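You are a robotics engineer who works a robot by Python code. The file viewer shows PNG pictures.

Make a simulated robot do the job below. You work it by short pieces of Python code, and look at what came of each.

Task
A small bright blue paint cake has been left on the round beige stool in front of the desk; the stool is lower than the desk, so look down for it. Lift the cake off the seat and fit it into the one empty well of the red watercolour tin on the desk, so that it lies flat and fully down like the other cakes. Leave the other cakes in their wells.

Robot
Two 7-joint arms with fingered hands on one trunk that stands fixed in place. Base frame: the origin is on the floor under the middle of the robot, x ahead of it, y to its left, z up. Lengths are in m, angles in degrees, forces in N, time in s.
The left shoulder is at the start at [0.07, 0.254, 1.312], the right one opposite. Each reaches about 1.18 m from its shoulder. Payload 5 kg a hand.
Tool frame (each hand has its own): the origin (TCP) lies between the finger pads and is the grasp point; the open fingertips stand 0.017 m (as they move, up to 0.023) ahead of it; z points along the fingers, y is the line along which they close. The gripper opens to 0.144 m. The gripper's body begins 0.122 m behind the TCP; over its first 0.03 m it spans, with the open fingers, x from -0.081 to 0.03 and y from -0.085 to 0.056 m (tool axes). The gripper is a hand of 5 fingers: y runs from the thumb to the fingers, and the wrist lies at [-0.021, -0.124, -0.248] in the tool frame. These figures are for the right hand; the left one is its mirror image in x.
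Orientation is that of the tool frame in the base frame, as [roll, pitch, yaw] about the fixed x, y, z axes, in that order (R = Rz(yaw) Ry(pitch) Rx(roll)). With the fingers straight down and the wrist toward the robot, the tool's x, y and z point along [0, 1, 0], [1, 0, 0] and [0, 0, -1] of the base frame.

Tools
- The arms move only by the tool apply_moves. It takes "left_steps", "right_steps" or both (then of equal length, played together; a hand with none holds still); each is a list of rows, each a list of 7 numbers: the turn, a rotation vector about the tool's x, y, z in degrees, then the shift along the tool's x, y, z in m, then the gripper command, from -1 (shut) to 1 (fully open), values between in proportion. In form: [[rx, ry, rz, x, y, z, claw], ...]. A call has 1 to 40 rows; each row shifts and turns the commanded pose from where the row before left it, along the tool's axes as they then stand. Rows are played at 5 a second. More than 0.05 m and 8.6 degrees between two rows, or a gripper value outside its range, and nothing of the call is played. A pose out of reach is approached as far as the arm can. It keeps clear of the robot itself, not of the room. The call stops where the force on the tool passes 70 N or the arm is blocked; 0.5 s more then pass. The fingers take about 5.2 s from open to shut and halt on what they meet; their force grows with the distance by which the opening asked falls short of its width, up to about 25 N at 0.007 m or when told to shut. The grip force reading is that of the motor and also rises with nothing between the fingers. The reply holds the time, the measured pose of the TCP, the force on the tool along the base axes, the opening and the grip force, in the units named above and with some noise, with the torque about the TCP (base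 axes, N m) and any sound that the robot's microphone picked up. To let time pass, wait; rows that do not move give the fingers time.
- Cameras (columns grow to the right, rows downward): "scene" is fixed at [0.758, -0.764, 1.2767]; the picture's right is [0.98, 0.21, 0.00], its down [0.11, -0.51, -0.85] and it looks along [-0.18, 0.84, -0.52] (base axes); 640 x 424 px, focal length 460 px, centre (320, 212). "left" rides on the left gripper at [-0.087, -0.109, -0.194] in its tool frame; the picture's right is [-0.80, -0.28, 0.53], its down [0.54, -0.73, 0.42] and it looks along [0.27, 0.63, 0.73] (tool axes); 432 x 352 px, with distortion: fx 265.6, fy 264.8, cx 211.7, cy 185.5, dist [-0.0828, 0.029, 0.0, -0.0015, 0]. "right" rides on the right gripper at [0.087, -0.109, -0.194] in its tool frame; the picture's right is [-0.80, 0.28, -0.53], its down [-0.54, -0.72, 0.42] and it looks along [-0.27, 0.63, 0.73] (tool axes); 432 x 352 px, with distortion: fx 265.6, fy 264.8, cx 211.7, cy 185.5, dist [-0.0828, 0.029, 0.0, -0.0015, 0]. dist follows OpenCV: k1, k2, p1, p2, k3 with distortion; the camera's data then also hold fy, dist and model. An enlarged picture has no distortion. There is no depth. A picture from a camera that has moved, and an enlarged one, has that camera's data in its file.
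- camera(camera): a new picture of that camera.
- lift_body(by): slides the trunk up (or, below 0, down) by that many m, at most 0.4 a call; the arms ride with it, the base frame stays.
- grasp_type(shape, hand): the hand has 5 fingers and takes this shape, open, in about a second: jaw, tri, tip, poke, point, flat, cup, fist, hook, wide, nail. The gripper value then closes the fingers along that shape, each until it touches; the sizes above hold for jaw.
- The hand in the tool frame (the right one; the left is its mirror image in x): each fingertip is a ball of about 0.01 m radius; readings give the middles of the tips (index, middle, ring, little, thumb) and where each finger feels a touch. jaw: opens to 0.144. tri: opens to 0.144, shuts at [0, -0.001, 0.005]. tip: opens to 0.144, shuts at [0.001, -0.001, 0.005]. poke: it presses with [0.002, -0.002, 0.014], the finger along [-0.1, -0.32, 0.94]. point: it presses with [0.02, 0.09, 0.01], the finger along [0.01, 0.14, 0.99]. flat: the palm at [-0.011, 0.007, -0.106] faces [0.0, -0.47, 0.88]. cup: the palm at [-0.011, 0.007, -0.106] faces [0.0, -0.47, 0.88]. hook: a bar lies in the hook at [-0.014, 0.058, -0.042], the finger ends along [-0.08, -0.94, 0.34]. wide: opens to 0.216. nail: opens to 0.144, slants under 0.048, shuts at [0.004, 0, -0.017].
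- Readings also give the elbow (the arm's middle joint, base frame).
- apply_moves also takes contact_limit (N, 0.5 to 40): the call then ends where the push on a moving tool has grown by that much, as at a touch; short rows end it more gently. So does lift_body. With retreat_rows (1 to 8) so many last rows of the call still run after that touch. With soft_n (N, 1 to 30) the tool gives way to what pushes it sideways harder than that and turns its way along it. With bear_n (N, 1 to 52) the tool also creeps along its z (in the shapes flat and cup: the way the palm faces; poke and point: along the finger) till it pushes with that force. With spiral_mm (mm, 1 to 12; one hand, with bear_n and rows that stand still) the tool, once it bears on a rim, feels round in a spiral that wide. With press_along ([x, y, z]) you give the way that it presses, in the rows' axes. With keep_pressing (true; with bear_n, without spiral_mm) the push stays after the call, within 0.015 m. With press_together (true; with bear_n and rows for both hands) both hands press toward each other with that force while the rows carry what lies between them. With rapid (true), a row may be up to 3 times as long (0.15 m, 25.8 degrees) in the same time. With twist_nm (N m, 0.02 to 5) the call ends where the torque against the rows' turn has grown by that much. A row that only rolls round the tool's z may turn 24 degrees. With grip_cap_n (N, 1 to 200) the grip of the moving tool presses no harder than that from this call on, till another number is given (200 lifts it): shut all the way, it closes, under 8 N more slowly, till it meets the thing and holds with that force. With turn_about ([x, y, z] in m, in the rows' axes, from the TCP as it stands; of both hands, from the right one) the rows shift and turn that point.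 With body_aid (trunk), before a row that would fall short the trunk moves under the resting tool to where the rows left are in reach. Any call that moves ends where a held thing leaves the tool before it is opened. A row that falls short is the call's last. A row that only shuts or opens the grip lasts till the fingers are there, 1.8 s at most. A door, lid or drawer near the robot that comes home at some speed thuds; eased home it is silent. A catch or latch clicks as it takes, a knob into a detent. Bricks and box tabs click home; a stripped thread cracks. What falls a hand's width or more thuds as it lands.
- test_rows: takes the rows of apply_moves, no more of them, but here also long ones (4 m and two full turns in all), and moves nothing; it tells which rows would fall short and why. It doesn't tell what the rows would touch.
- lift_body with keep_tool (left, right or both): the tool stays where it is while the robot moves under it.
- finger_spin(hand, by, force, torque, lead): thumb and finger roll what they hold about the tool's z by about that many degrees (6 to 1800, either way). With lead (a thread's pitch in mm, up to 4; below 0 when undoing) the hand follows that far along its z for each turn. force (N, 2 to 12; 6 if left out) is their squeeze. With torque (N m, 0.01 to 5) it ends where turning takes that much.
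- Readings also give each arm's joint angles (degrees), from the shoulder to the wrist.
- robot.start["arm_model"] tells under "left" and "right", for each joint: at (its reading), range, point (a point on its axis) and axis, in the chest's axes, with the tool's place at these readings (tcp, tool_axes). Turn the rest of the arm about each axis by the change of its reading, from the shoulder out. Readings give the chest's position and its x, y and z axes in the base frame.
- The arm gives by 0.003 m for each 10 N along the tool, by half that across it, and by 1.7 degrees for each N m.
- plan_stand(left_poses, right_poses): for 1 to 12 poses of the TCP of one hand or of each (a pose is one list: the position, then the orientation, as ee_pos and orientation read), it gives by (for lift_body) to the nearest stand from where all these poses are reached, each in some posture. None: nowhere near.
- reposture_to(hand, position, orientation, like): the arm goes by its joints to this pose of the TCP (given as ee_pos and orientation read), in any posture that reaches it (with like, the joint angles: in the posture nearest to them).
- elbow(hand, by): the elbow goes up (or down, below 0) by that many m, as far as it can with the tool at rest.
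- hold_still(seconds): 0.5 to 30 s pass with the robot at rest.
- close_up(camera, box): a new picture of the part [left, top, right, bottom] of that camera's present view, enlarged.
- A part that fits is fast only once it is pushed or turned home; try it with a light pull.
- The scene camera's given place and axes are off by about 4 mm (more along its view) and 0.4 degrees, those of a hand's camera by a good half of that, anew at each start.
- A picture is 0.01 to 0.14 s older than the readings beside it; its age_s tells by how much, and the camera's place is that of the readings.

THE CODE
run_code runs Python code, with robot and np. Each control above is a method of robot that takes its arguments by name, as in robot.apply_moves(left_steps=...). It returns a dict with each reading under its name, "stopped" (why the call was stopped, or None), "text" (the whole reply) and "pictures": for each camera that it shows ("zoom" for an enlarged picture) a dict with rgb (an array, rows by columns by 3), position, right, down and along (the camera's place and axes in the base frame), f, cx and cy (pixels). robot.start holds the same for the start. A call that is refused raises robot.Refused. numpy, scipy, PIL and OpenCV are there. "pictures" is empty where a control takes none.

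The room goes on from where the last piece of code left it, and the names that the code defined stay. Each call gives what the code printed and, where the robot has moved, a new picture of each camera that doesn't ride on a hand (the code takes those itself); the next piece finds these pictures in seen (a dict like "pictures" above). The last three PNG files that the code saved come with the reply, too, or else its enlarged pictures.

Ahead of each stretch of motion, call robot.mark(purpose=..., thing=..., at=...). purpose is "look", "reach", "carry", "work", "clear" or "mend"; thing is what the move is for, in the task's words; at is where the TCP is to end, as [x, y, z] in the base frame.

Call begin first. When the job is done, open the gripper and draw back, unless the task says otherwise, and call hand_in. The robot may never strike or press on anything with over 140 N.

Request:
begin()

```text
The code runs in /workdir/runs/start0.
time_s: 0.0
left_ee_pos: [0.7559, 0.3532, 1.0354]
left_orientation: [-179.9, 0.0, 90.0]
left_contact_force: [0.9, 0.7, 0.3]
left_wrist_torque: [-0.02, 0.03, -0.02]
left_finger_gap: 0.1437
left_grip_force: 0.0
left_shape: jaw
left_fingertips: [[-0.0095, 0.0819, 0.0053], [0.0157, 0.0822, 0.0058], [0.0393, 0.0833, 0.0001], [0.0613, 0.0808, -0.0257], [0.0001, -0.0834, 0.0024]]
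left_joint angles: [34.4, 33.2, -10.5, 111.2, 32.4, -99.5, 20.2]
left_elbow: [0.3226, 0.5048, 1.0068]
right_ee_pos: [0.7819, -0.2334, 0.9721]
right_orientation: [-179.9, 0.0, 90.1]
right_contact_force: [-0.1, 0.7, -0.2]
right_wrist_torque: [-0.01, 0.0, -0.03]
right_finger_gap: 0.1437
right_grip_force: 0.1
right_shape: jaw
right_fingertips: [[0.0087, 0.0819, 0.0052], [-0.0162, 0.0818, 0.0059], [-0.0391, 0.0821, 0.0005], [-0.0613, 0.0802, -0.0256], [0.0, -0.0834, 0.0026]]
right_joint angles: [39.3, 32.3, -30.5, 107.7, 28.6, -91.7, 34.9]
right_elbow: [0.3502, -0.4884, 1.0178]
trunk travel left (down, up): [-0.41, 0.53]
chest position: [0.0082, 0.0008, 1.3123]
chest axes: [[1.0, 0.0004, -0.0057], [-0.0004, 1.0, -0.0004], [0.0057, 0.0004, 1.0]]
at 0 s; pictures: scene
```

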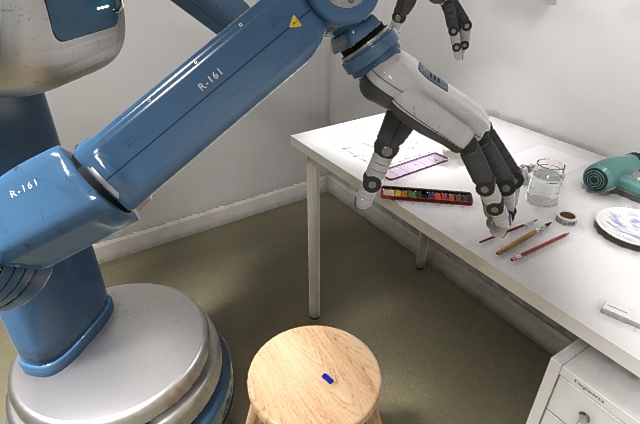

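```python
from PIL import Image
import json
def save(p,name,scale=1):
    im=Image.fromarray(np.asarray(p['rgb']).astype(np.uint8))
    if scale!=1: im=im.resize((int(im.width*scale),int(im.height*scale)),Image.LANCZOS)
    im.save(name)
def meta(p): return {k:(v if k!='rgb' else np.asarray(v).shape) for k,v in p.items()}
print(robot.start.keys())
print(robot.start['arm_model'])
print(meta(robot.start['pictures']['scene']))
r=robot.close_up(camera='scene',box=[297,359,357,399]); z_cake=r['pictures']['zoom']; print(r['text']); print(meta(z_cake)); save(z_cake,'a.png')
r=robot.close_up(camera='scene',box=[372,160,482,233]); z_tin=r['pictures']['zoom']; print(meta(z_tin)); save(z_tin,'b.png')
r=robot.camera(camera='right'); R0=r['pictures']['right']; print(meta(R0))
r=robot.camera(camera='left'); L0=r['pictures']['left']; print(meta(L0))
Image.fromarray(np.hstack([L0['rgb'],R0['rgb']])).resize((1728,704),Image.LANCZOS).save('c.png')
```

```text
dict_keys(['stopped', 'text', 'time_s', 'left_ee_pos', 'left_orientation', 'left_contact_force', 'left_wrist_torque', 'left_finger_gap', 'left_grip_force', 'left_shape', 'left_fingertips', 'left_joint angles', 'left_elbow', 'right_ee_pos', 'right_orientation', 'right_contact_force', 'right_wrist_torque', 'right_finger_gap', 'right_grip_force', 'right_shape', 'right_fingertips', 'right_joint angles', 'right_elbow', 'trunk travel left (down, up)', 'chest position', 'chest axes', 'pictures', 'arm_model'])
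{'left': {'at': [34.42, 33.22, -10.48, 111.22, 32.42, -99.47, 20.18], 'range': [[-66.0, 170.0], [-23.0, 147.0], [-147.0, 147.0], [2.0, 144.0], [-164.0, 164.0], [-115.0, 115.0], [-172.0, 172.0]], 'point': [[0.0626, 0.1712, 0.0009], [0.0626, 0.2532, 0.0009], [0.1295, 0.3302, -0.0956], [0.3161, 0.5044, -0.3039], [0.4303, 0.4734, -0.2243], [0.6165, 0.3734, -0.0202], [0.65, 0.3735, -0.0637]], 'axis': [[0.0, -1.0, -0.0004], [0.8217, -0.0002, 0.57], [-0.4768, -0.5482, 0.6872], [0.1577, -0.8224, -0.5466], [-0.6336, 0.3403, -0.6948], [-0.273, -0.9386, -0.2109], [-0.6099, -0.0007, 0.7925]], 'slides': [False, False, False, False, False, False, False], 'tcp': [0.7433, 0.3523, -0.2671], 'tool_axes': [[-0.0005, 1.0, 0.0005], [0.9999, 0.0005, 0.0101], [0.0101, 0.0005, -0.9999]]}, 'right': {'at': [39.32, 32.28, -30.51, 107.75, 28.57, -91.65, 34.86], 'range': [[-66.0, 170.0], [-23.0, 147.0], [-147.0, 147.0], [2.0, 144.0], [-164.0, 164.0], [-115.0, 115.0], [-172.0, 172.0]], 'point': [[0.0626, -0.1722, 0.0007], [0.0626, -0.2542, 0.0007], [0.1383, -0.3291, -0.0907], [0.3444, -0.4889, -0.2921], [0.4589, -0.4232, -0.2379], [0.6446, -0.2554, -0.0841], [0.6781, -0.2553, -0.1277]], 'axis': [[0.0, -1.0, -0.0004], [-0.77, 0.0002, -0.638], [0.5394, -0.5338, -0.6512], [0.0974, -0.7286, 0.678], [0.6322, 0.5714, 0.5233], [0.4532, -0.8205, 0.3485], [0.61, 0.0004, -0.7924]], 'slides': [False, False, False, False, False, False, False], 'tcp': [0.7714, -0.2339, -0.3311], 'tool_axes': [[-0.0004, 1.0, 0.0002], [0.9999, 0.0004, 0.0103], [0.0103, 0.0002, -0.9999]]}}
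{'position': array([ 0.758 , -0.764 ,  1.2767]), 'right': array([0.9781, 0.2079, 0.    ]), 'down': array([ 0.1081, -0.5084, -0.8543]), 'along': array([-0.1776,  0.8356, -0.5198]), 'f': 459.8, 'cx': 320.0, 'cy': 212.0, 'age_s': 0.113, 'rgb': (424, 640, 3)}
10.60 times; it has an f, cx and cy of its own
{'position': array([ 0.758 , -0.764 ,  1.2767]), 'right': array([0.9781, 0.2079, 0.    ]), 'down': array([ 0.1081, -0.5084, -0.8543]), 'along': array([-0.1776,  0.8356, -0.5198]), 'f': 4873.6, 'cx': 245.8, 'cy': -1558.2, 'age_s': 0.113, 'rgb': (424, 640, 3)}
{'position': array([ 0.758 , -0.764 ,  1.2767]), 'right': array([0.9781, 0.2079, 0.    ]), 'down': array([ 0.1081, -0.5084, -0.8543]), 'along': array([-0.1776,  0.8356, -0.5198]), 'f': 2670.4, 'cx': -301.5, 'cy': 302.0, 'age_s': 0.113, 'rgb': (424, 640, 3)}
{'position': array([ 0.6744, -0.1473,  1.1676]), 'right': array([ 0.2852, -0.7954,  0.5348]), 'down': array([-0.7254, -0.5438, -0.422 ]), 'along': array([ 0.6265, -0.2676, -0.732 ]), 'f': 265.6, 'cx': 211.7, 'cy': 185.5, 'fy': 264.8, 'dist': array([-0.0828,  0.029 ,  0.    , -0.0015,  0.    ]), 'model': 'radial', 'age_s': 0.035, 'rgb': (352, 432, 3)}
{'position': array([0.6456, 0.2662, 1.2286]), 'right': array([-0.2847, -0.7959, -0.5344]), 'down': array([-0.7266,  0.5428, -0.4214]), 'along': array([ 0.6254,  0.2682, -0.7328]), 'f': 265.6, 'cx': 211.7, 'cy': 185.5, 'fy': 264.8, 'dist': array([-0.0828,  0.029 ,  0.    , -0.0015,  0.    ]), 'model': 'radial', 'age_s': 0.03, 'rgb': (352, 432, 3)}
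at 0 s; pictures: a.png, b.png, c.png
```

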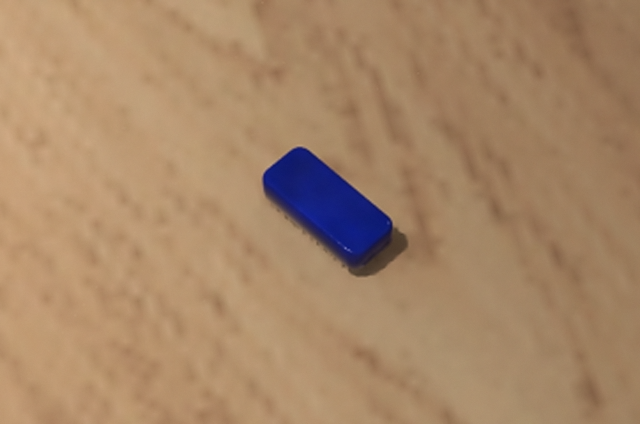

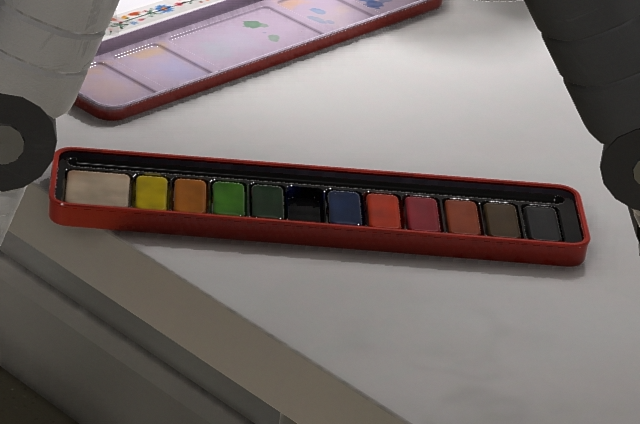

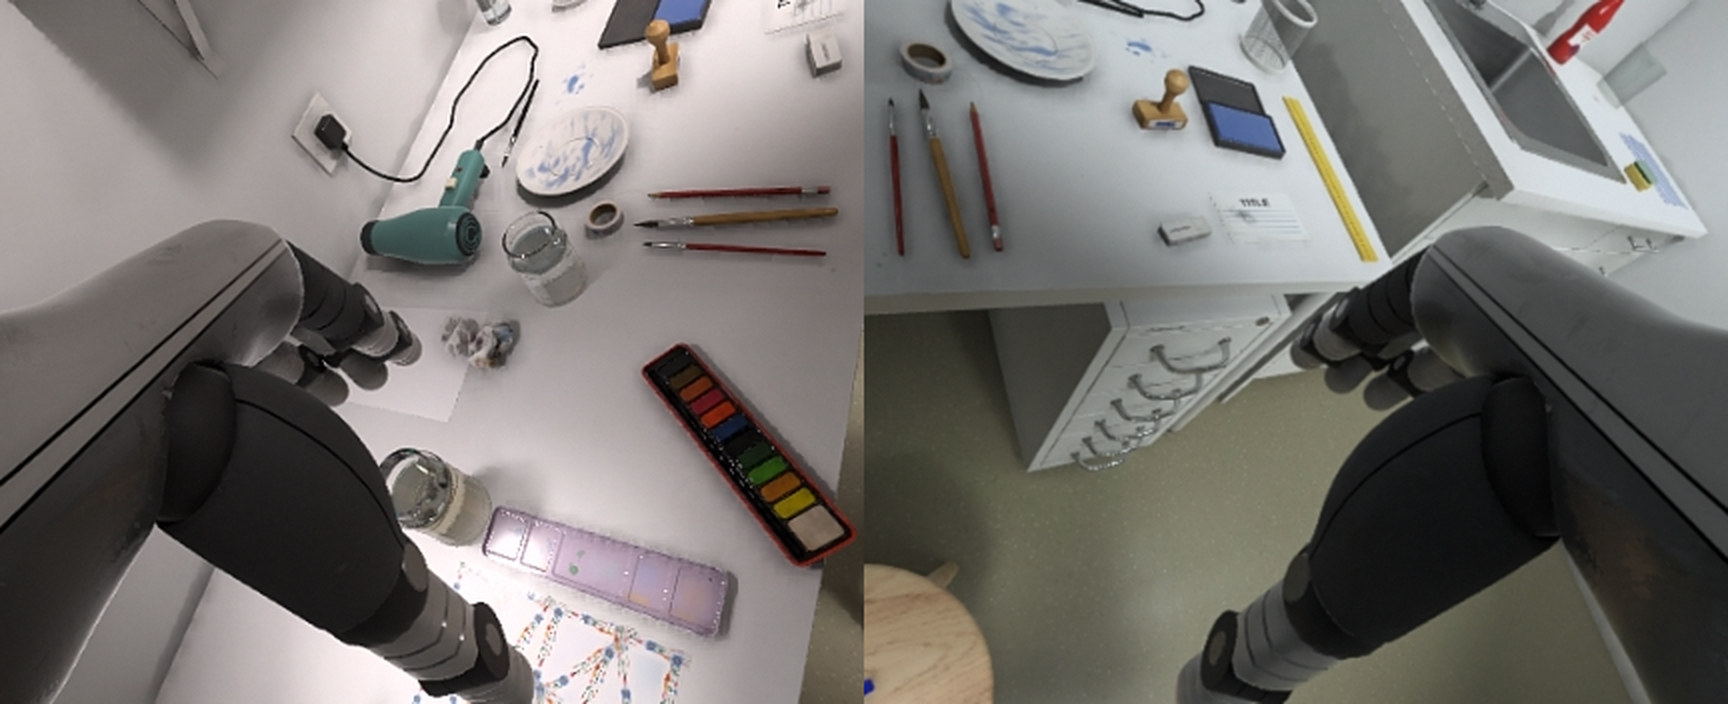

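```python
r=robot.close_up(camera='left',box=[312,165,432,290]); zl_tin=r['pictures']['zoom']; print(r['text'],meta(zl_tin)); save(zl_tin,'a.png',2)
r=robot.close_up(camera='right',box=[0,275,90,352]); zr_cake=r['pictures']['zoom']; print(r['text'],meta(zr_cake)); save(zr_cake,'b.png',2)
r=robot.close_up(camera='scene',box=[405,181,447,209]); z_well=r['pictures']['zoom']; print(r['text'],meta(z_well)); save(z_well,'c.png',2)
```

```text
2.64 times; it has an f, cx and cy of its own {'position': array([0.6456, 0.2662, 1.2286]), 'right': array([-0.2847, -0.7959, -0.5344]), 'down': array([-0.7266,  0.5428, -0.4214]), 'along': array([ 0.6254,  0.2682, -0.7328]), 'f': 700.3, 'cx': -217.3, 'cy': 56.9, 'age_s': 0.03, 'rgb': (349, 432, 3)}
4.12 times; it has an f, cx and cy of its own {'position': array([ 0.6744, -0.1473,  1.1676]), 'right': array([ 0.2852, -0.7954,  0.5348]), 'down': array([-0.7254, -0.5438, -0.422 ]), 'along': array([ 0.6265, -0.2676, -0.732 ]), 'f': 1095.4, 'cx': 933.2, 'cy': -379.0, 'age_s': 0.035, 'rgb': (349, 432, 3)}
15.14 times; it has an f, cx and cy of its own {'position': array([ 0.758 , -0.764 ,  1.2767]), 'right': array([0.9781, 0.2079, 0.    ]), 'down': array([ 0.1081, -0.5084, -0.8543]), 'along': array([-0.1776,  0.8356, -0.5198]), 'f': 6962.2, 'cx': -1285.1, 'cy': 469.4, 'age_s': 0.113, 'rgb': (424, 640, 3)}
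at 0 s; pictures: a.png, b.png, c.png
```

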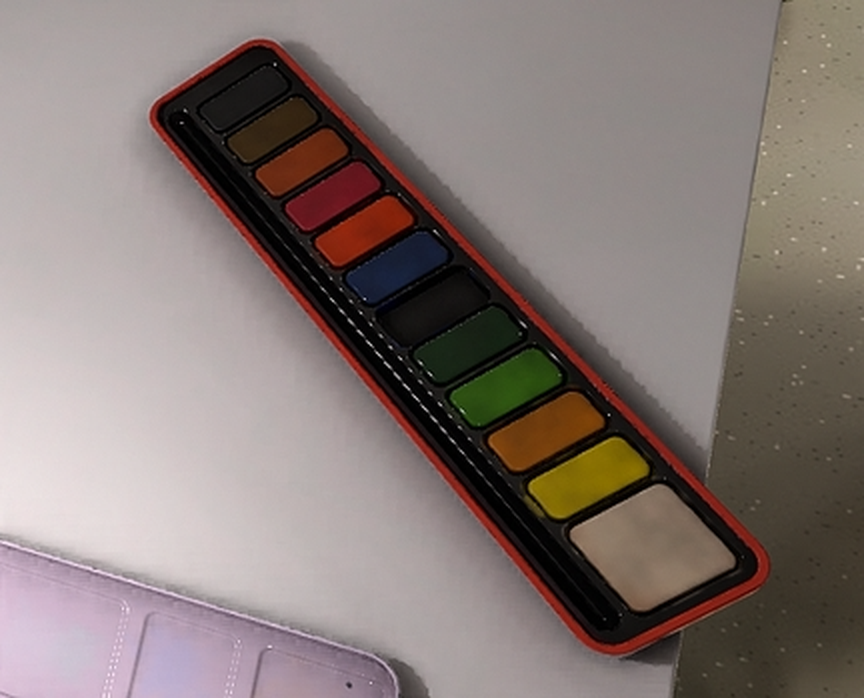

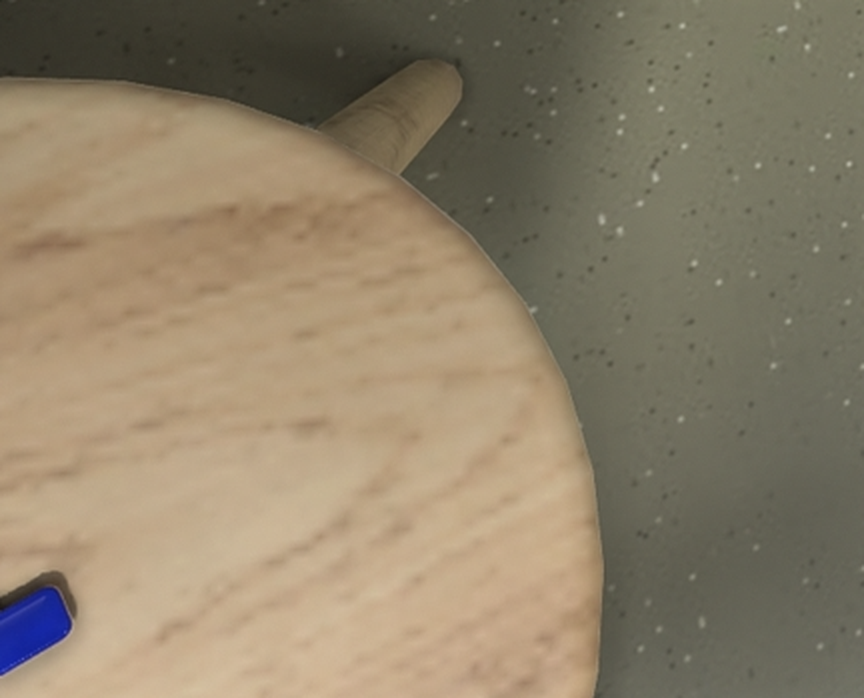

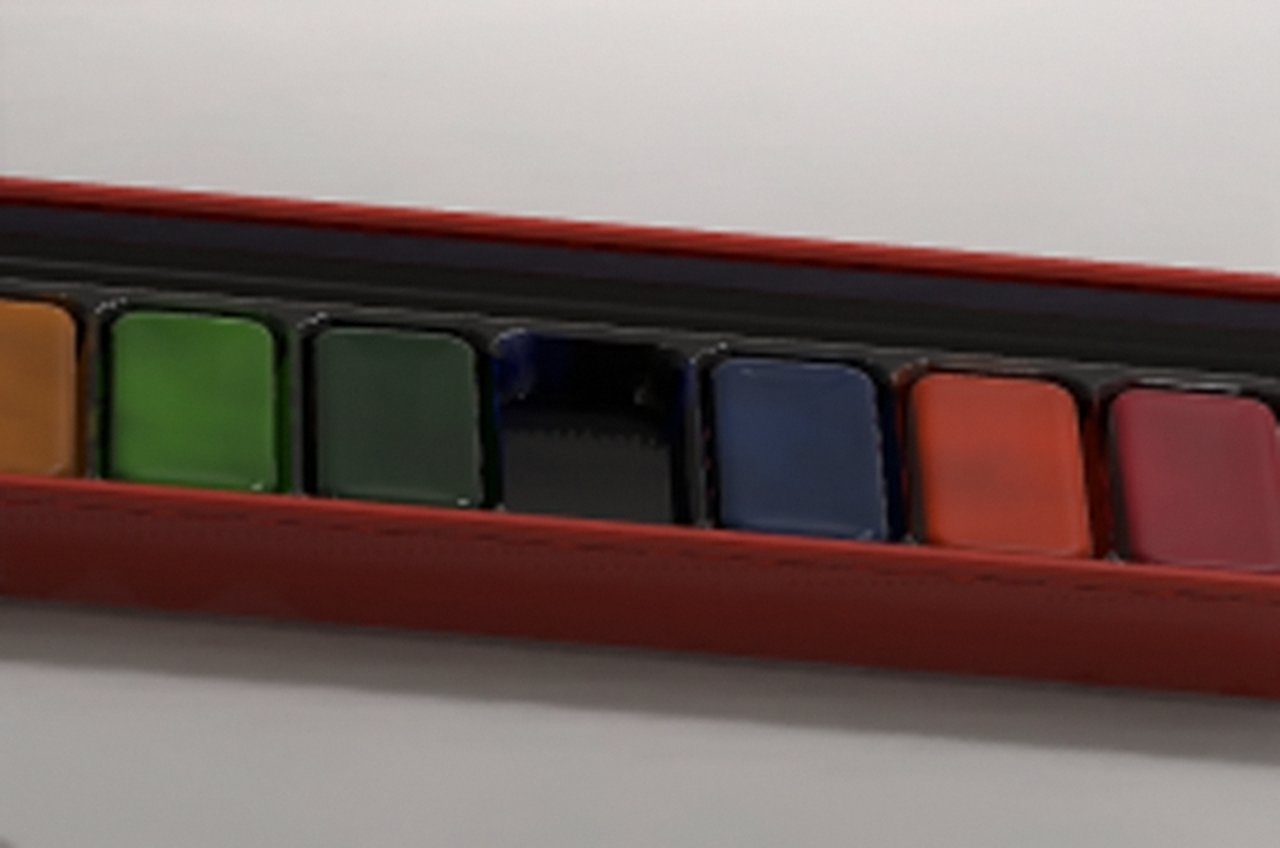

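```python
import cv2
from scipy.spatial.transform import Rotation as Rot
def ray(p,u,v):
    if 'dist' in p and p.get('dist') is not None:
        K=np.array([[p['f'],0,p['cx']],[0,p.get('fy',p['f']),p['cy']],[0,0,1]])
        x,y=cv2.undistortPoints(np.array([[[u,v]]],float),K,np.array(p['dist'],float))[0,0]
    else:
        x=(u-p['cx'])/p['f']; y=(v-p['cy'])/p.get('fy',p['f'])
    d=x*np.array(p['right'])+y*np.array(p['down'])+np.array(p['along'])
    return np.array(p['position']),d/np.linalg.norm(d)
def proj(p,X):
    X=np.atleast_2d(X)-np.array(p['position'])
    x=X@np.array(p['right']);y=X@np.array(p['down']);z=X@np.array(p['along'])
    x=x/z;y=y/z
    if 'dist' in p and p.get('dist') is not None:
        k1,k2,p1,p2,k3=p['dist'];r2=x*x+y*y;s=1+k1*r2+k2*r2*r2
        x,y=x*s+2*p1*x*y+p2*(r2+2*x*x), y*s+p1*(r2+2*y*y)+2*p2*x*y
    return np.c_[x*p['f']+p['cx'],y*p.get('fy',p['f'])+p['cy']]
def tri(*rays):
    A=np.zeros((3,3));b=np.zeros(3)
    for o,d in rays:
        M=np.eye(3)-np.outer(d,d);A+=M;b+=M@o
    X=np.linalg.solve(A,b)
    return X,[np.linalg.norm(np.cross(X-o,d)) for o,d in rays]
def onz(p,u,v,z):
    o,d=ray(p,u,v);return o+d*(z-o[2])/d[2]
np.set_printoptions(precision=4,suppress=True)
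pairs={'white':((97,188),(652,548)),'yellow':((151,191),(588,477)),'ochre':((190,194),(546,431)),'green':((228,197),(506,387)),'dgreen':((266,200.5),(469,345)),'dblue':((344,207),(397,266)),'red':((383,210),(365,231)),'crim':((422,213),(333,196)),'sienna':((462,216),(301,162)),'umber':((502,219),(273,130)),'black':((543,222),(244,98))}
for k,(a,b) in pairs.items():
    print(k,*tri(ray(z_tin,*a),ray(zl_tin,b[0]/2,b[1]/2)))
print('cake end',*tri(ray(z_cake,375,240),ray(zr_cake,64/2,608/2)))
for z in [0.45,0.46,0.47]:
    print(z,[onz(z_cake,*uv,z) for uv in [(298,143),(259,178),(355,260),(397,222)]])
```

```text
white [0.7156 0.199  0.7522] [np.float64(0.0031416297109520346), np.float64(0.0031416297109521057)]
yellow [0.7373 0.2    0.7526] [np.float64(0.0031224070298139146), np.float64(0.003122407029813841)]
ochre [0.7526 0.2007 0.7525] [np.float64(0.003383437742582573), np.float64(0.0033834377425825822)]
green [0.7677 0.2014 0.7523] [np.float64(0.003394703994305746), np.float64(0.0033947039943057616)]
dgreen [0.7828 0.2018 0.7521] [np.float64(0.0034375344503931532), np.float64(0.0034375344503930977)]
dblue [0.8135 0.2032 0.7517] [np.float64(0.0035263451823745336), np.float64(0.003526345182374593)]
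red [0.8285 0.2039 0.7515] [np.float64(0.003902237008823455), np.float64(0.003902237008823305)]
crim [0.8437 0.2046 0.7514] [np.float64(0.003948181259908771), np.float64(0.003948181259908861)]
sienna [0.8593 0.2055 0.7512] [np.float64(0.003965516127350929), np.float64(0.003965516127351038)]
umber [0.8745 0.206  0.7512] [np.float64(0.004282874489460502), np.float64(0.00428287448946038)]
black [0.8902 0.2067 0.7512] [np.float64(0.004367878803437377), np.float64(0.004367878803437351)]
cake end [ 0.6465 -0.1235  0.4581] [np.float64(0.001953574606731472), np.float64(0.0019535746067311194)]
0.45 [array([ 0.6272, -0.0966,  0.45  ]), array([ 0.6211, -0.1069,  0.45  ]), array([ 0.6443, -0.1226,  0.45  ]), array([ 0.6509, -0.1117,  0.45  ])]
0.46 [array([ 0.6288, -0.1047,  0.46  ]), array([ 0.6228, -0.1149,  0.46  ]), array([ 0.6456, -0.1303,  0.46  ]), array([ 0.6522, -0.1196,  0.46  ])]
0.47 [array([ 0.6304, -0.1128,  0.47  ]), array([ 0.6244, -0.1228,  0.47  ]), array([ 0.647 , -0.1381,  0.47  ]), array([ 0.6535, -0.1275,  0.47  ])]
at 0 s; pictures: none, as the robot has not moved
```

```python
S0=robot.start['pictures']['scene']
save(S0,'a.png',2)
for uv in [(291,137),(400,207),(500,276),(600,346),(639,372)]:
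    print('edge scene',onz(S0,*uv,0.743))
for uv in [(0,148),(100,144),(200,141),(255,139)]:
    print('edge right',onz(R0,*uv,0.743))
for uv in [(783/2,2/2),(672/2,690/2)]:
    print('edge left',onz(zl_tin,*uv,0.743))
for uv in [(248,382),(381,380),(314,325)]:
    print('stool',onz(S0,*uv,0.452))
print(robot.plan_stand(right_poses=[[0.637,-0.116,0.44,180,0,146.4],[0.798,0.2025,0.74,180,0,92.5]])['text'])
r=robot.close_up(camera='scene',box=[320,40,560,250]); save(r['pictures']['zoom'],'b.png',2)
```

```text
edge scene [0.3976 0.5061 0.743 ]
edge scene [0.749  0.1532 0.743 ]
edge scene [ 0.9421 -0.0569  0.743 ]
edge scene [ 1.0701 -0.1989  0.743 ]
edge scene [ 1.1098 -0.2395  0.743 ]
edge right [0.8638 0.0332 0.743 ]
edge right [ 0.9693 -0.0721  0.743 ]
edge right [ 1.131  -0.2347  0.743 ]
edge right [ 1.2715 -0.3724  0.743 ]
edge left [0.8275 0.0713 0.743 ]
edge left [0.6827 0.216  0.743 ]
stool [ 0.471 -0.157  0.452]
stool [ 0.7497 -0.0925  0.452 ]
stool [0.5729 0.0361 0.452 ]
by: -0.2
at 0 s; pictures: scene, a.png, b.png
```

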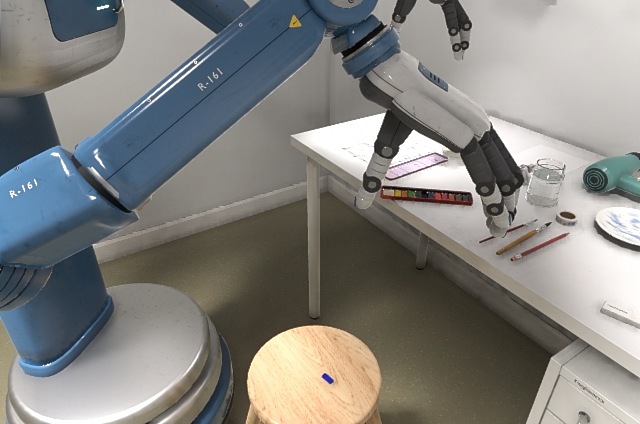

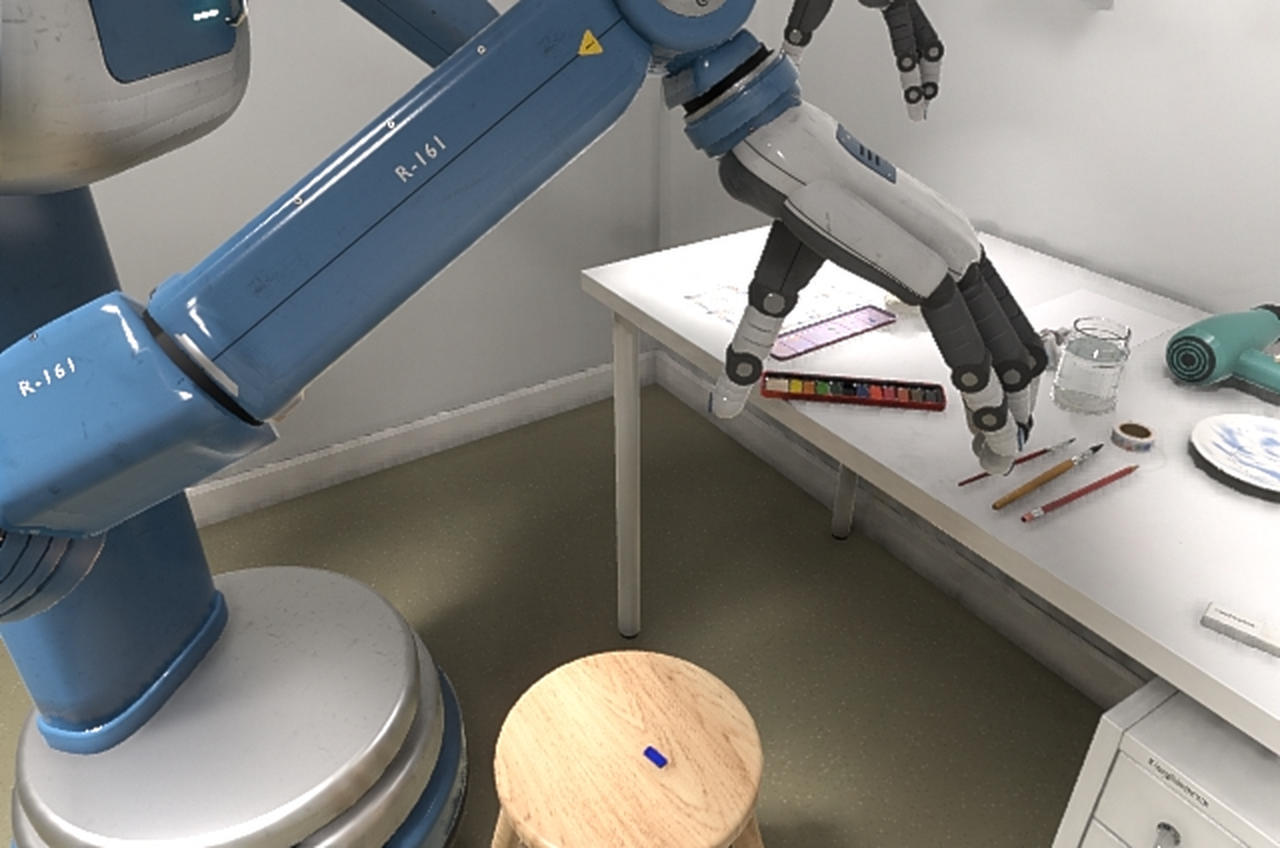

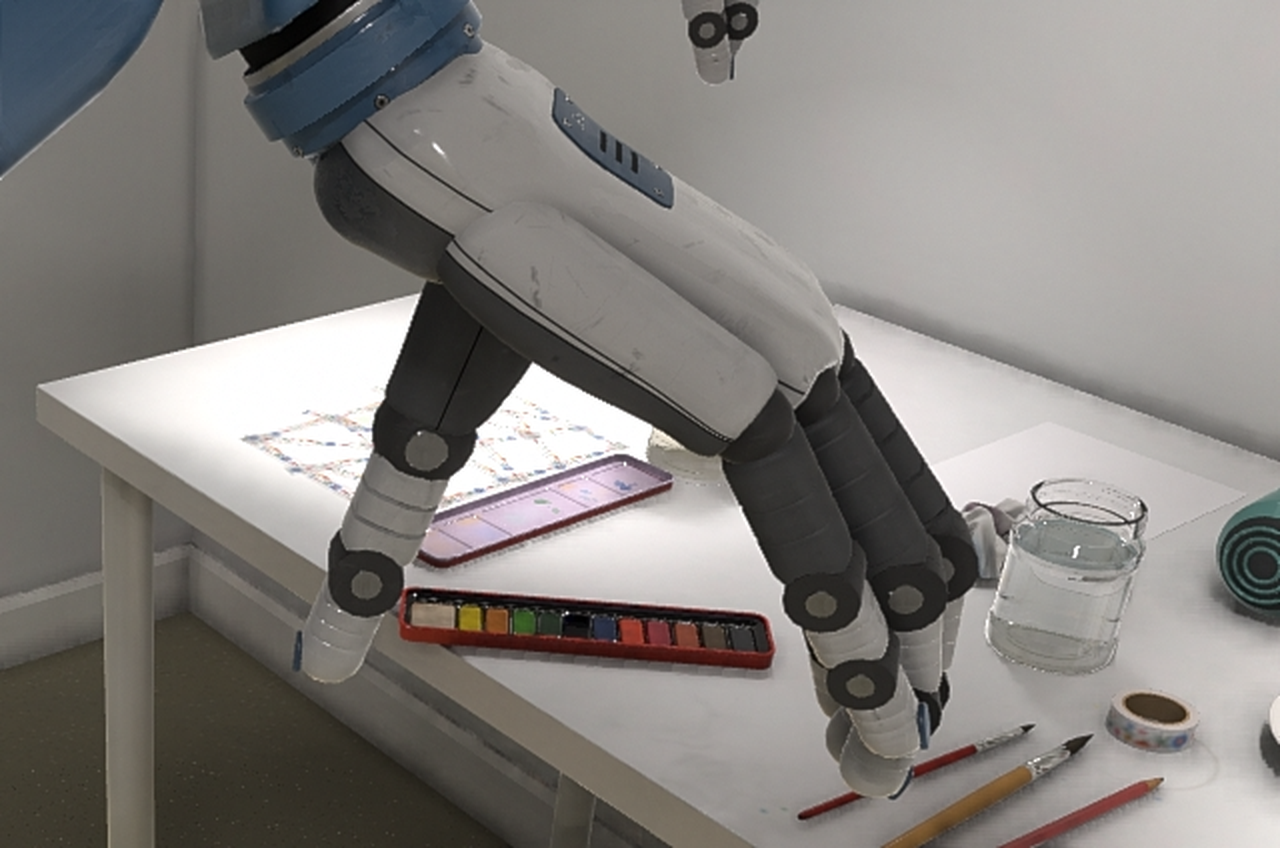

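```python
def Rm(o): return Rot.from_euler('xyz',o,degrees=True)
def rows_from(p0,R0_,poses):
    rows=[];p=np.array(p0,float);R=R0_
    for (q,Rq,g) in poses:
        d=R.inv().apply(np.array(q)-p); rv=(R.inv()*Rq).as_rotvec(degrees=True)
        rows.append([*map(float,rv),*map(float,d),float(g)]); p=np.array(q,float);R=Rq
    return rows
st=robot.start
p0=np.array(st['right_ee_pos']);Rr0=Rm(st['right_orientation'])
for z in [0.50,0.47,0.445]:
    t=robot.test_rows(right_steps=rows_from(p0,Rr0,[([0.637,-0.116,z],Rm([180,0,146.4]),-0.7)]))
    print(z,t['text'])
print(robot.plan_stand(right_poses=[[0.637,-0.116,0.44,180,0,146.4]])['text'])
print(robot.plan_stand(right_poses=[[0.798,0.2025,0.74,180,0,92.5]])['text'])
t=robot.test_rows(right_steps=rows_from(p0,Rr0,[([0.798,0.2025,0.74],Rm([180,0,92.5]),-0.7)]));print(t['text'])
r=robot.close_up(camera='left',box=[170,200,280,290]); zj=r['pictures']['zoom']; save(zj,'a.png',2)
print(onz(L0,226,254,0.743))
for z in [0.80,0.82,0.84]: print(onz(L0,208,245,z),onz(L0,265,119,z),onz(S0,550,164,z))
print(onz(S0,543,200,0.743))
```

```text
0.5 every row is in reach
right fingertips at the last pose, as now bent (base frame): [[0.675, -0.044, 0.496], [0.696, -0.057, 0.495], [0.716, -0.069, 0.501], [0.732, -0.083, 0.527], [0.591, -0.185, 0.497]]
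0.47 every row is in reach
right fingertips at the last pose, as now bent (base frame): [[0.675, -0.044, 0.466], [0.696, -0.057, 0.465], [0.716, -0.069, 0.471], [0.733, -0.083, 0.497], [0.591, -0.185, 0.467]]
0.445 every row is in reach
right fingertips at the last pose, as now bent (base frame): [[0.675, -0.044, 0.441], [0.696, -0.057, 0.44], [0.716, -0.069, 0.446], [0.733, -0.083, 0.472], [0.591, -0.185, 0.442]]
by: -0.2
by: -0.3
every row is in reach
right fingertips at the last pose, as now bent (base frame): [[0.879, 0.215, 0.736], [0.881, 0.19, 0.735], [0.883, 0.167, 0.741], [0.881, 0.145, 0.767], [0.716, 0.199, 0.738]]
[0.8801 0.4703 0.743 ]
[0.8887 0.4761 0.8   ] [1.0844 0.2483 0.8   ] [1.0905 0.3349 0.8   ]
[0.8774 0.4663 0.82  ] [1.0639 0.2491 0.82  ] [1.0766 0.2888 0.82  ]
[0.866  0.4565 0.84  ] [1.0435 0.25   0.84  ] [1.0626 0.2427 0.84  ]
[1.0733 0.2548 0.743 ]
at 0 s; pictures: scene, a.png
```

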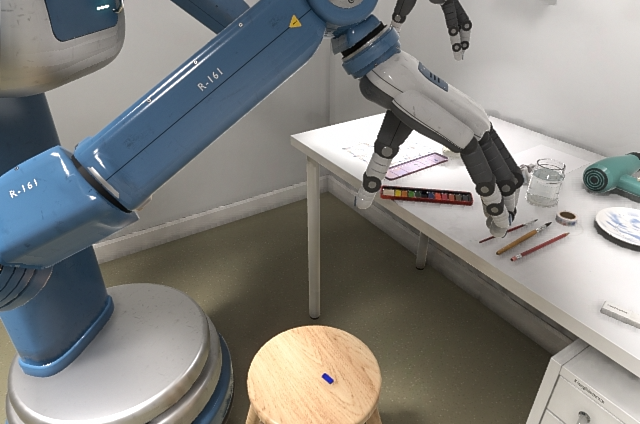

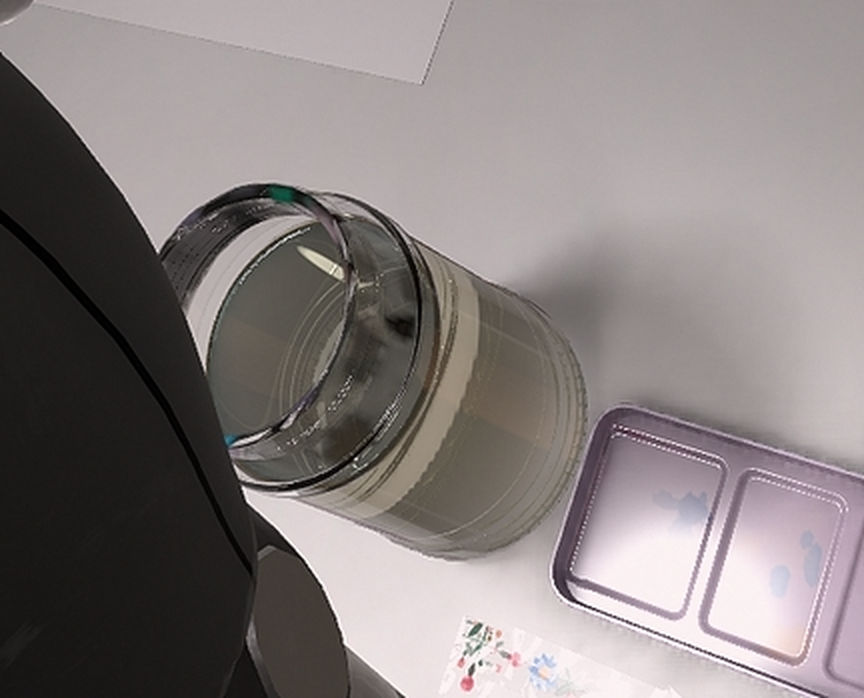

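```python
def zoom(cam,box,n=1):
    acc=[]
    for i in range(n):
        p=robot.close_up(camera=cam,box=[int(round(b)) for b in box])['pictures']['zoom']; acc.append(np.asarray(p['rgb'],float))
    p=dict(p); p['rgb']=np.mean(acc,0).round().astype(np.uint8); return p
ref_L_tin=zoom('left',[312,165,432,290],4); ref_L_well=zoom('left',[340,192,404,246],4)
ref_S_tin=zoom('scene',[372,160,482,233],4); ref_S_well=zoom('scene',[405,181,447,209],4); ref_S_cake=zoom('scene',[312,369,342,389],4)
ref_R_cake=zoom('right',[0,275,90,352],4)
cmd={'p':p0.copy(),'R':Rr0,'g':1.0}
def gval(w): return -1+2*w/0.144
def show(r,keys=('time_s','stopped','right_ee_pos','right_orientation','right_contact_force','right_wrist_torque','right_finger_gap','right_grip_force','right_fingertips')):
    print('\n'.join(l for l in r['text'].split('\n') if not l.startswith('left') and not l.startswith('chest') and not l.startswith('trunk')))
def ease(n):
    t=np.arange(1,n+1)/n; return t*t*(3-2*t)
def line(q,Rq,g,n,gfast=True):
    out=[];rv=(cmd['R'].inv()*Rq).as_rotvec()
    for s in ease(n):
        out.append((cmd['p']+(np.array(q)-cmd['p'])*s,cmd['R']*Rot.from_rotvec(rv*s),g if gfast else cmd['g']+(g-cmd['g'])*s))
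    return out
def play(poses,**kw):
    global last
    rows=rows_from(cmd['p'],cmd['R'],poses)
    last=robot.apply_moves(right_steps=rows,**kw)
    cmd['p'],cmd['R'],cmd['g']=np.array(poses[-1][0],float),poses[-1][1],poses[-1][2]
    if last['stopped'] or kw.get('bear_n'):
        cmd['p']=np.array(last['right_ee_pos']);cmd['R']=Rm(last['right_orientation'])
    show(last); return last
tgt=[0.639,-0.118,0.50]
P=line(tgt,Rm([180,0,146.4]),gval(0.024),23)
print(robot.test_rows(right_steps=rows_from(cmd['p'],cmd['R'],P))['text'])
robot.mark(purpose='reach',thing='blue paint cake',at=tgt)
r=robot.grasp_type(shape='nail',hand='right'); show(r)
r=play(P)
R1=robot.camera(camera='right')['pictures']['right']; save(R1,'a.png',2)
c=proj(S0,[0.637,-0.116,0.49])[0]
S1=zoom('scene',[c[0]-54,c[1]-40,c[0]+54,c[1]+32],2); save(S1,'b.png',2)
```

```text
every row is in reach
right fingertips at the last pose, as now bent (base frame): [[0.677, -0.045, 0.496], [0.698, -0.059, 0.495], [0.718, -0.07, 0.501], [0.735, -0.085, 0.527], [0.593, -0.187, 0.497]]
time_s: 0.9
right_ee_pos: [0.7818, -0.2337, 0.9723]
right_orientation: [-179.9, 0.1, 90.1]
right_contact_force: [-0.8, 0.6, 0.1]
right_wrist_torque: [-0.02, -0.02, 0.0]
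right_finger_gap: 0.1402
right_grip_force: 0.0
right_shape: nail
right_fingertips: [[-0.0003, 0.0762, 0.0059], [-0.0137, -0.0049, -0.0603], [-0.0357, -0.0093, -0.0761], [-0.0524, -0.0139, -0.0795], [0.0, -0.0834, 0.0026]]
right_joint angles: [39.4, 32.2, -30.6, 107.7, 28.5, -91.7, 34.9]
right_elbow: [0.3505, -0.4886, 1.017]
time_s: 6.5
right_ee_pos: [0.6393, -0.1178, 0.502]
right_orientation: [179.8, 0.0, 146.3]
right_contact_force: [0.4, 0.1, -0.3]
right_wrist_torque: [0.0, -0.02, 0.04]
right_finger_gap: 0.0238
right_grip_force: 0.1
right_shape: nail
right_fingertips: [[0.0032, 0.0212, -0.0144], [-0.0116, -0.0053, -0.0667], [-0.0354, -0.0099, -0.0777], [-0.0512, -0.0122, -0.0881], [0.0039, -0.0221, -0.0174]]
right_joint angles: [22.6, 28.5, -54.3, 74.4, 57.5, -35.6, -32.6]
right_elbow: [0.2546, -0.4511, 0.9279]
right joints allow a turn about the tool's z of: [90.0, -110.0]
at 7 s; pictures: scene, a.png, b.png
```

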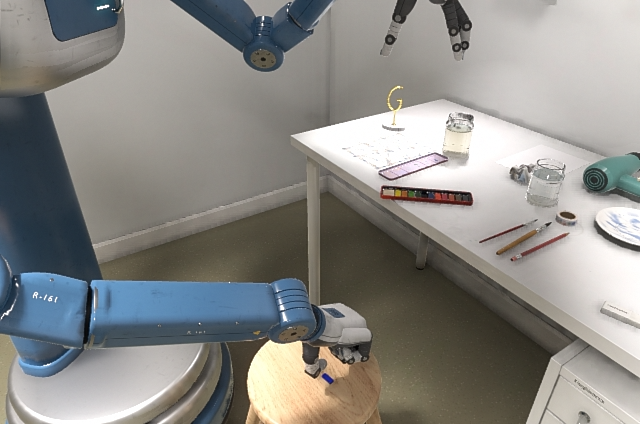

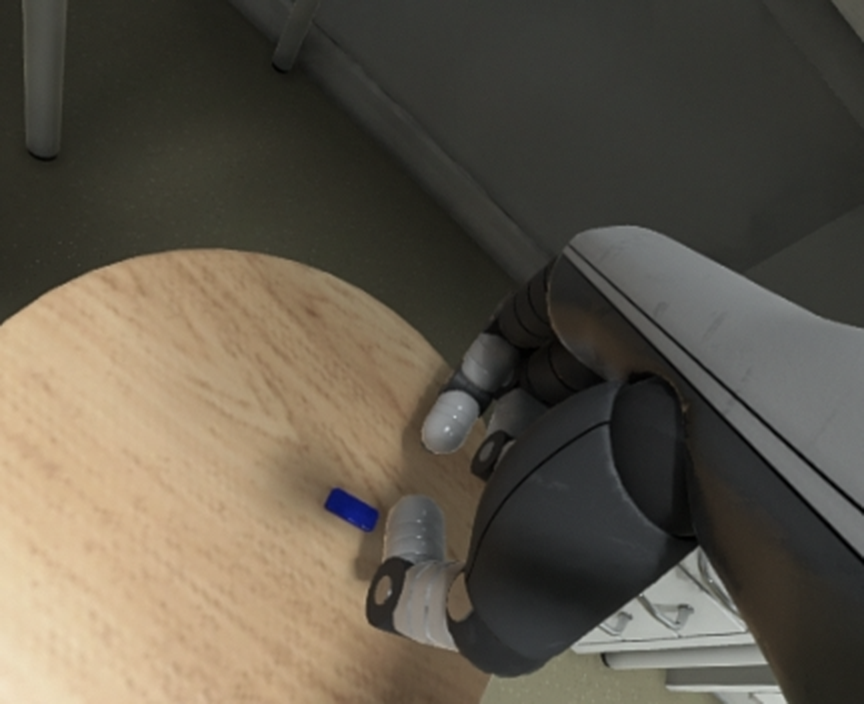

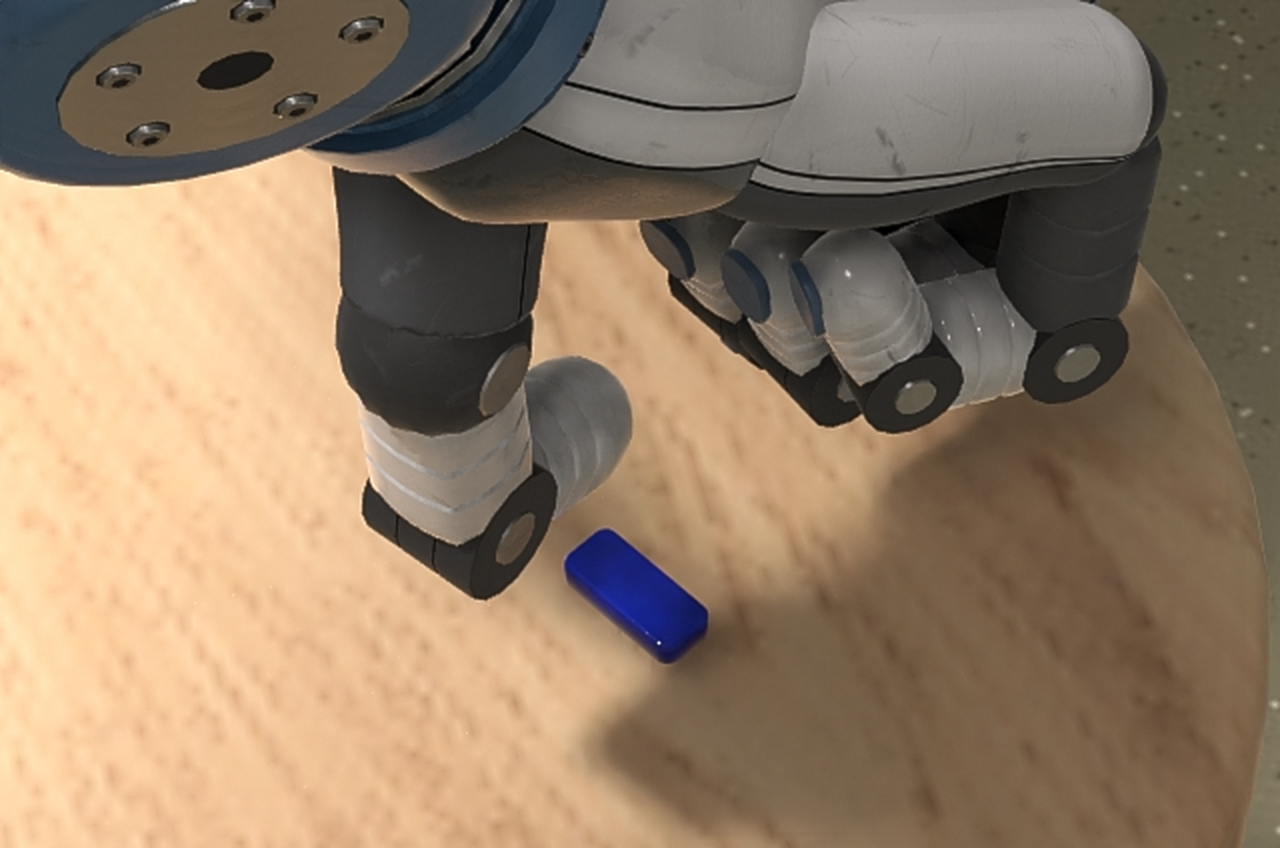

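```python
st1=last
Z1=zoom('right',[150,180,260,290],3); save(Z1,'a.png',2.5)
Z1c=zoom('right',[156,238,196,271],4); save(Z1c,'b.png',2.5)
S1c=zoom('scene',[312,369,342,389],4); save(ref_S_cake,'c.png',2)
print(meta(Z1),meta(Z1c))
```

```text
{'position': array([ 0.506 , -0.1604,  0.6947]), 'right': array([ 0.8177, -0.2072,  0.5371]), 'down': array([ 0.0494, -0.9043, -0.424 ]), 'along': array([ 0.5736,  0.3732, -0.7291]), 'f': 828.2, 'cx': 236.9, 'cy': 17.1, 'age_s': 0.047, 'rgb': (349, 432, 3)} {'position': array([ 0.506 , -0.1604,  0.6947]), 'right': array([ 0.8177, -0.2072,  0.5371]), 'down': array([ 0.0494, -0.9043, -0.424 ]), 'along': array([ 0.5736,  0.3732, -0.7291]), 'f': 2741.5, 'cx': 587.7, 'cy': -545.7, 'age_s': 0.047, 'rgb': (349, 432, 3)}
at 7 s; pictures: a.png, b.png, c.png
```

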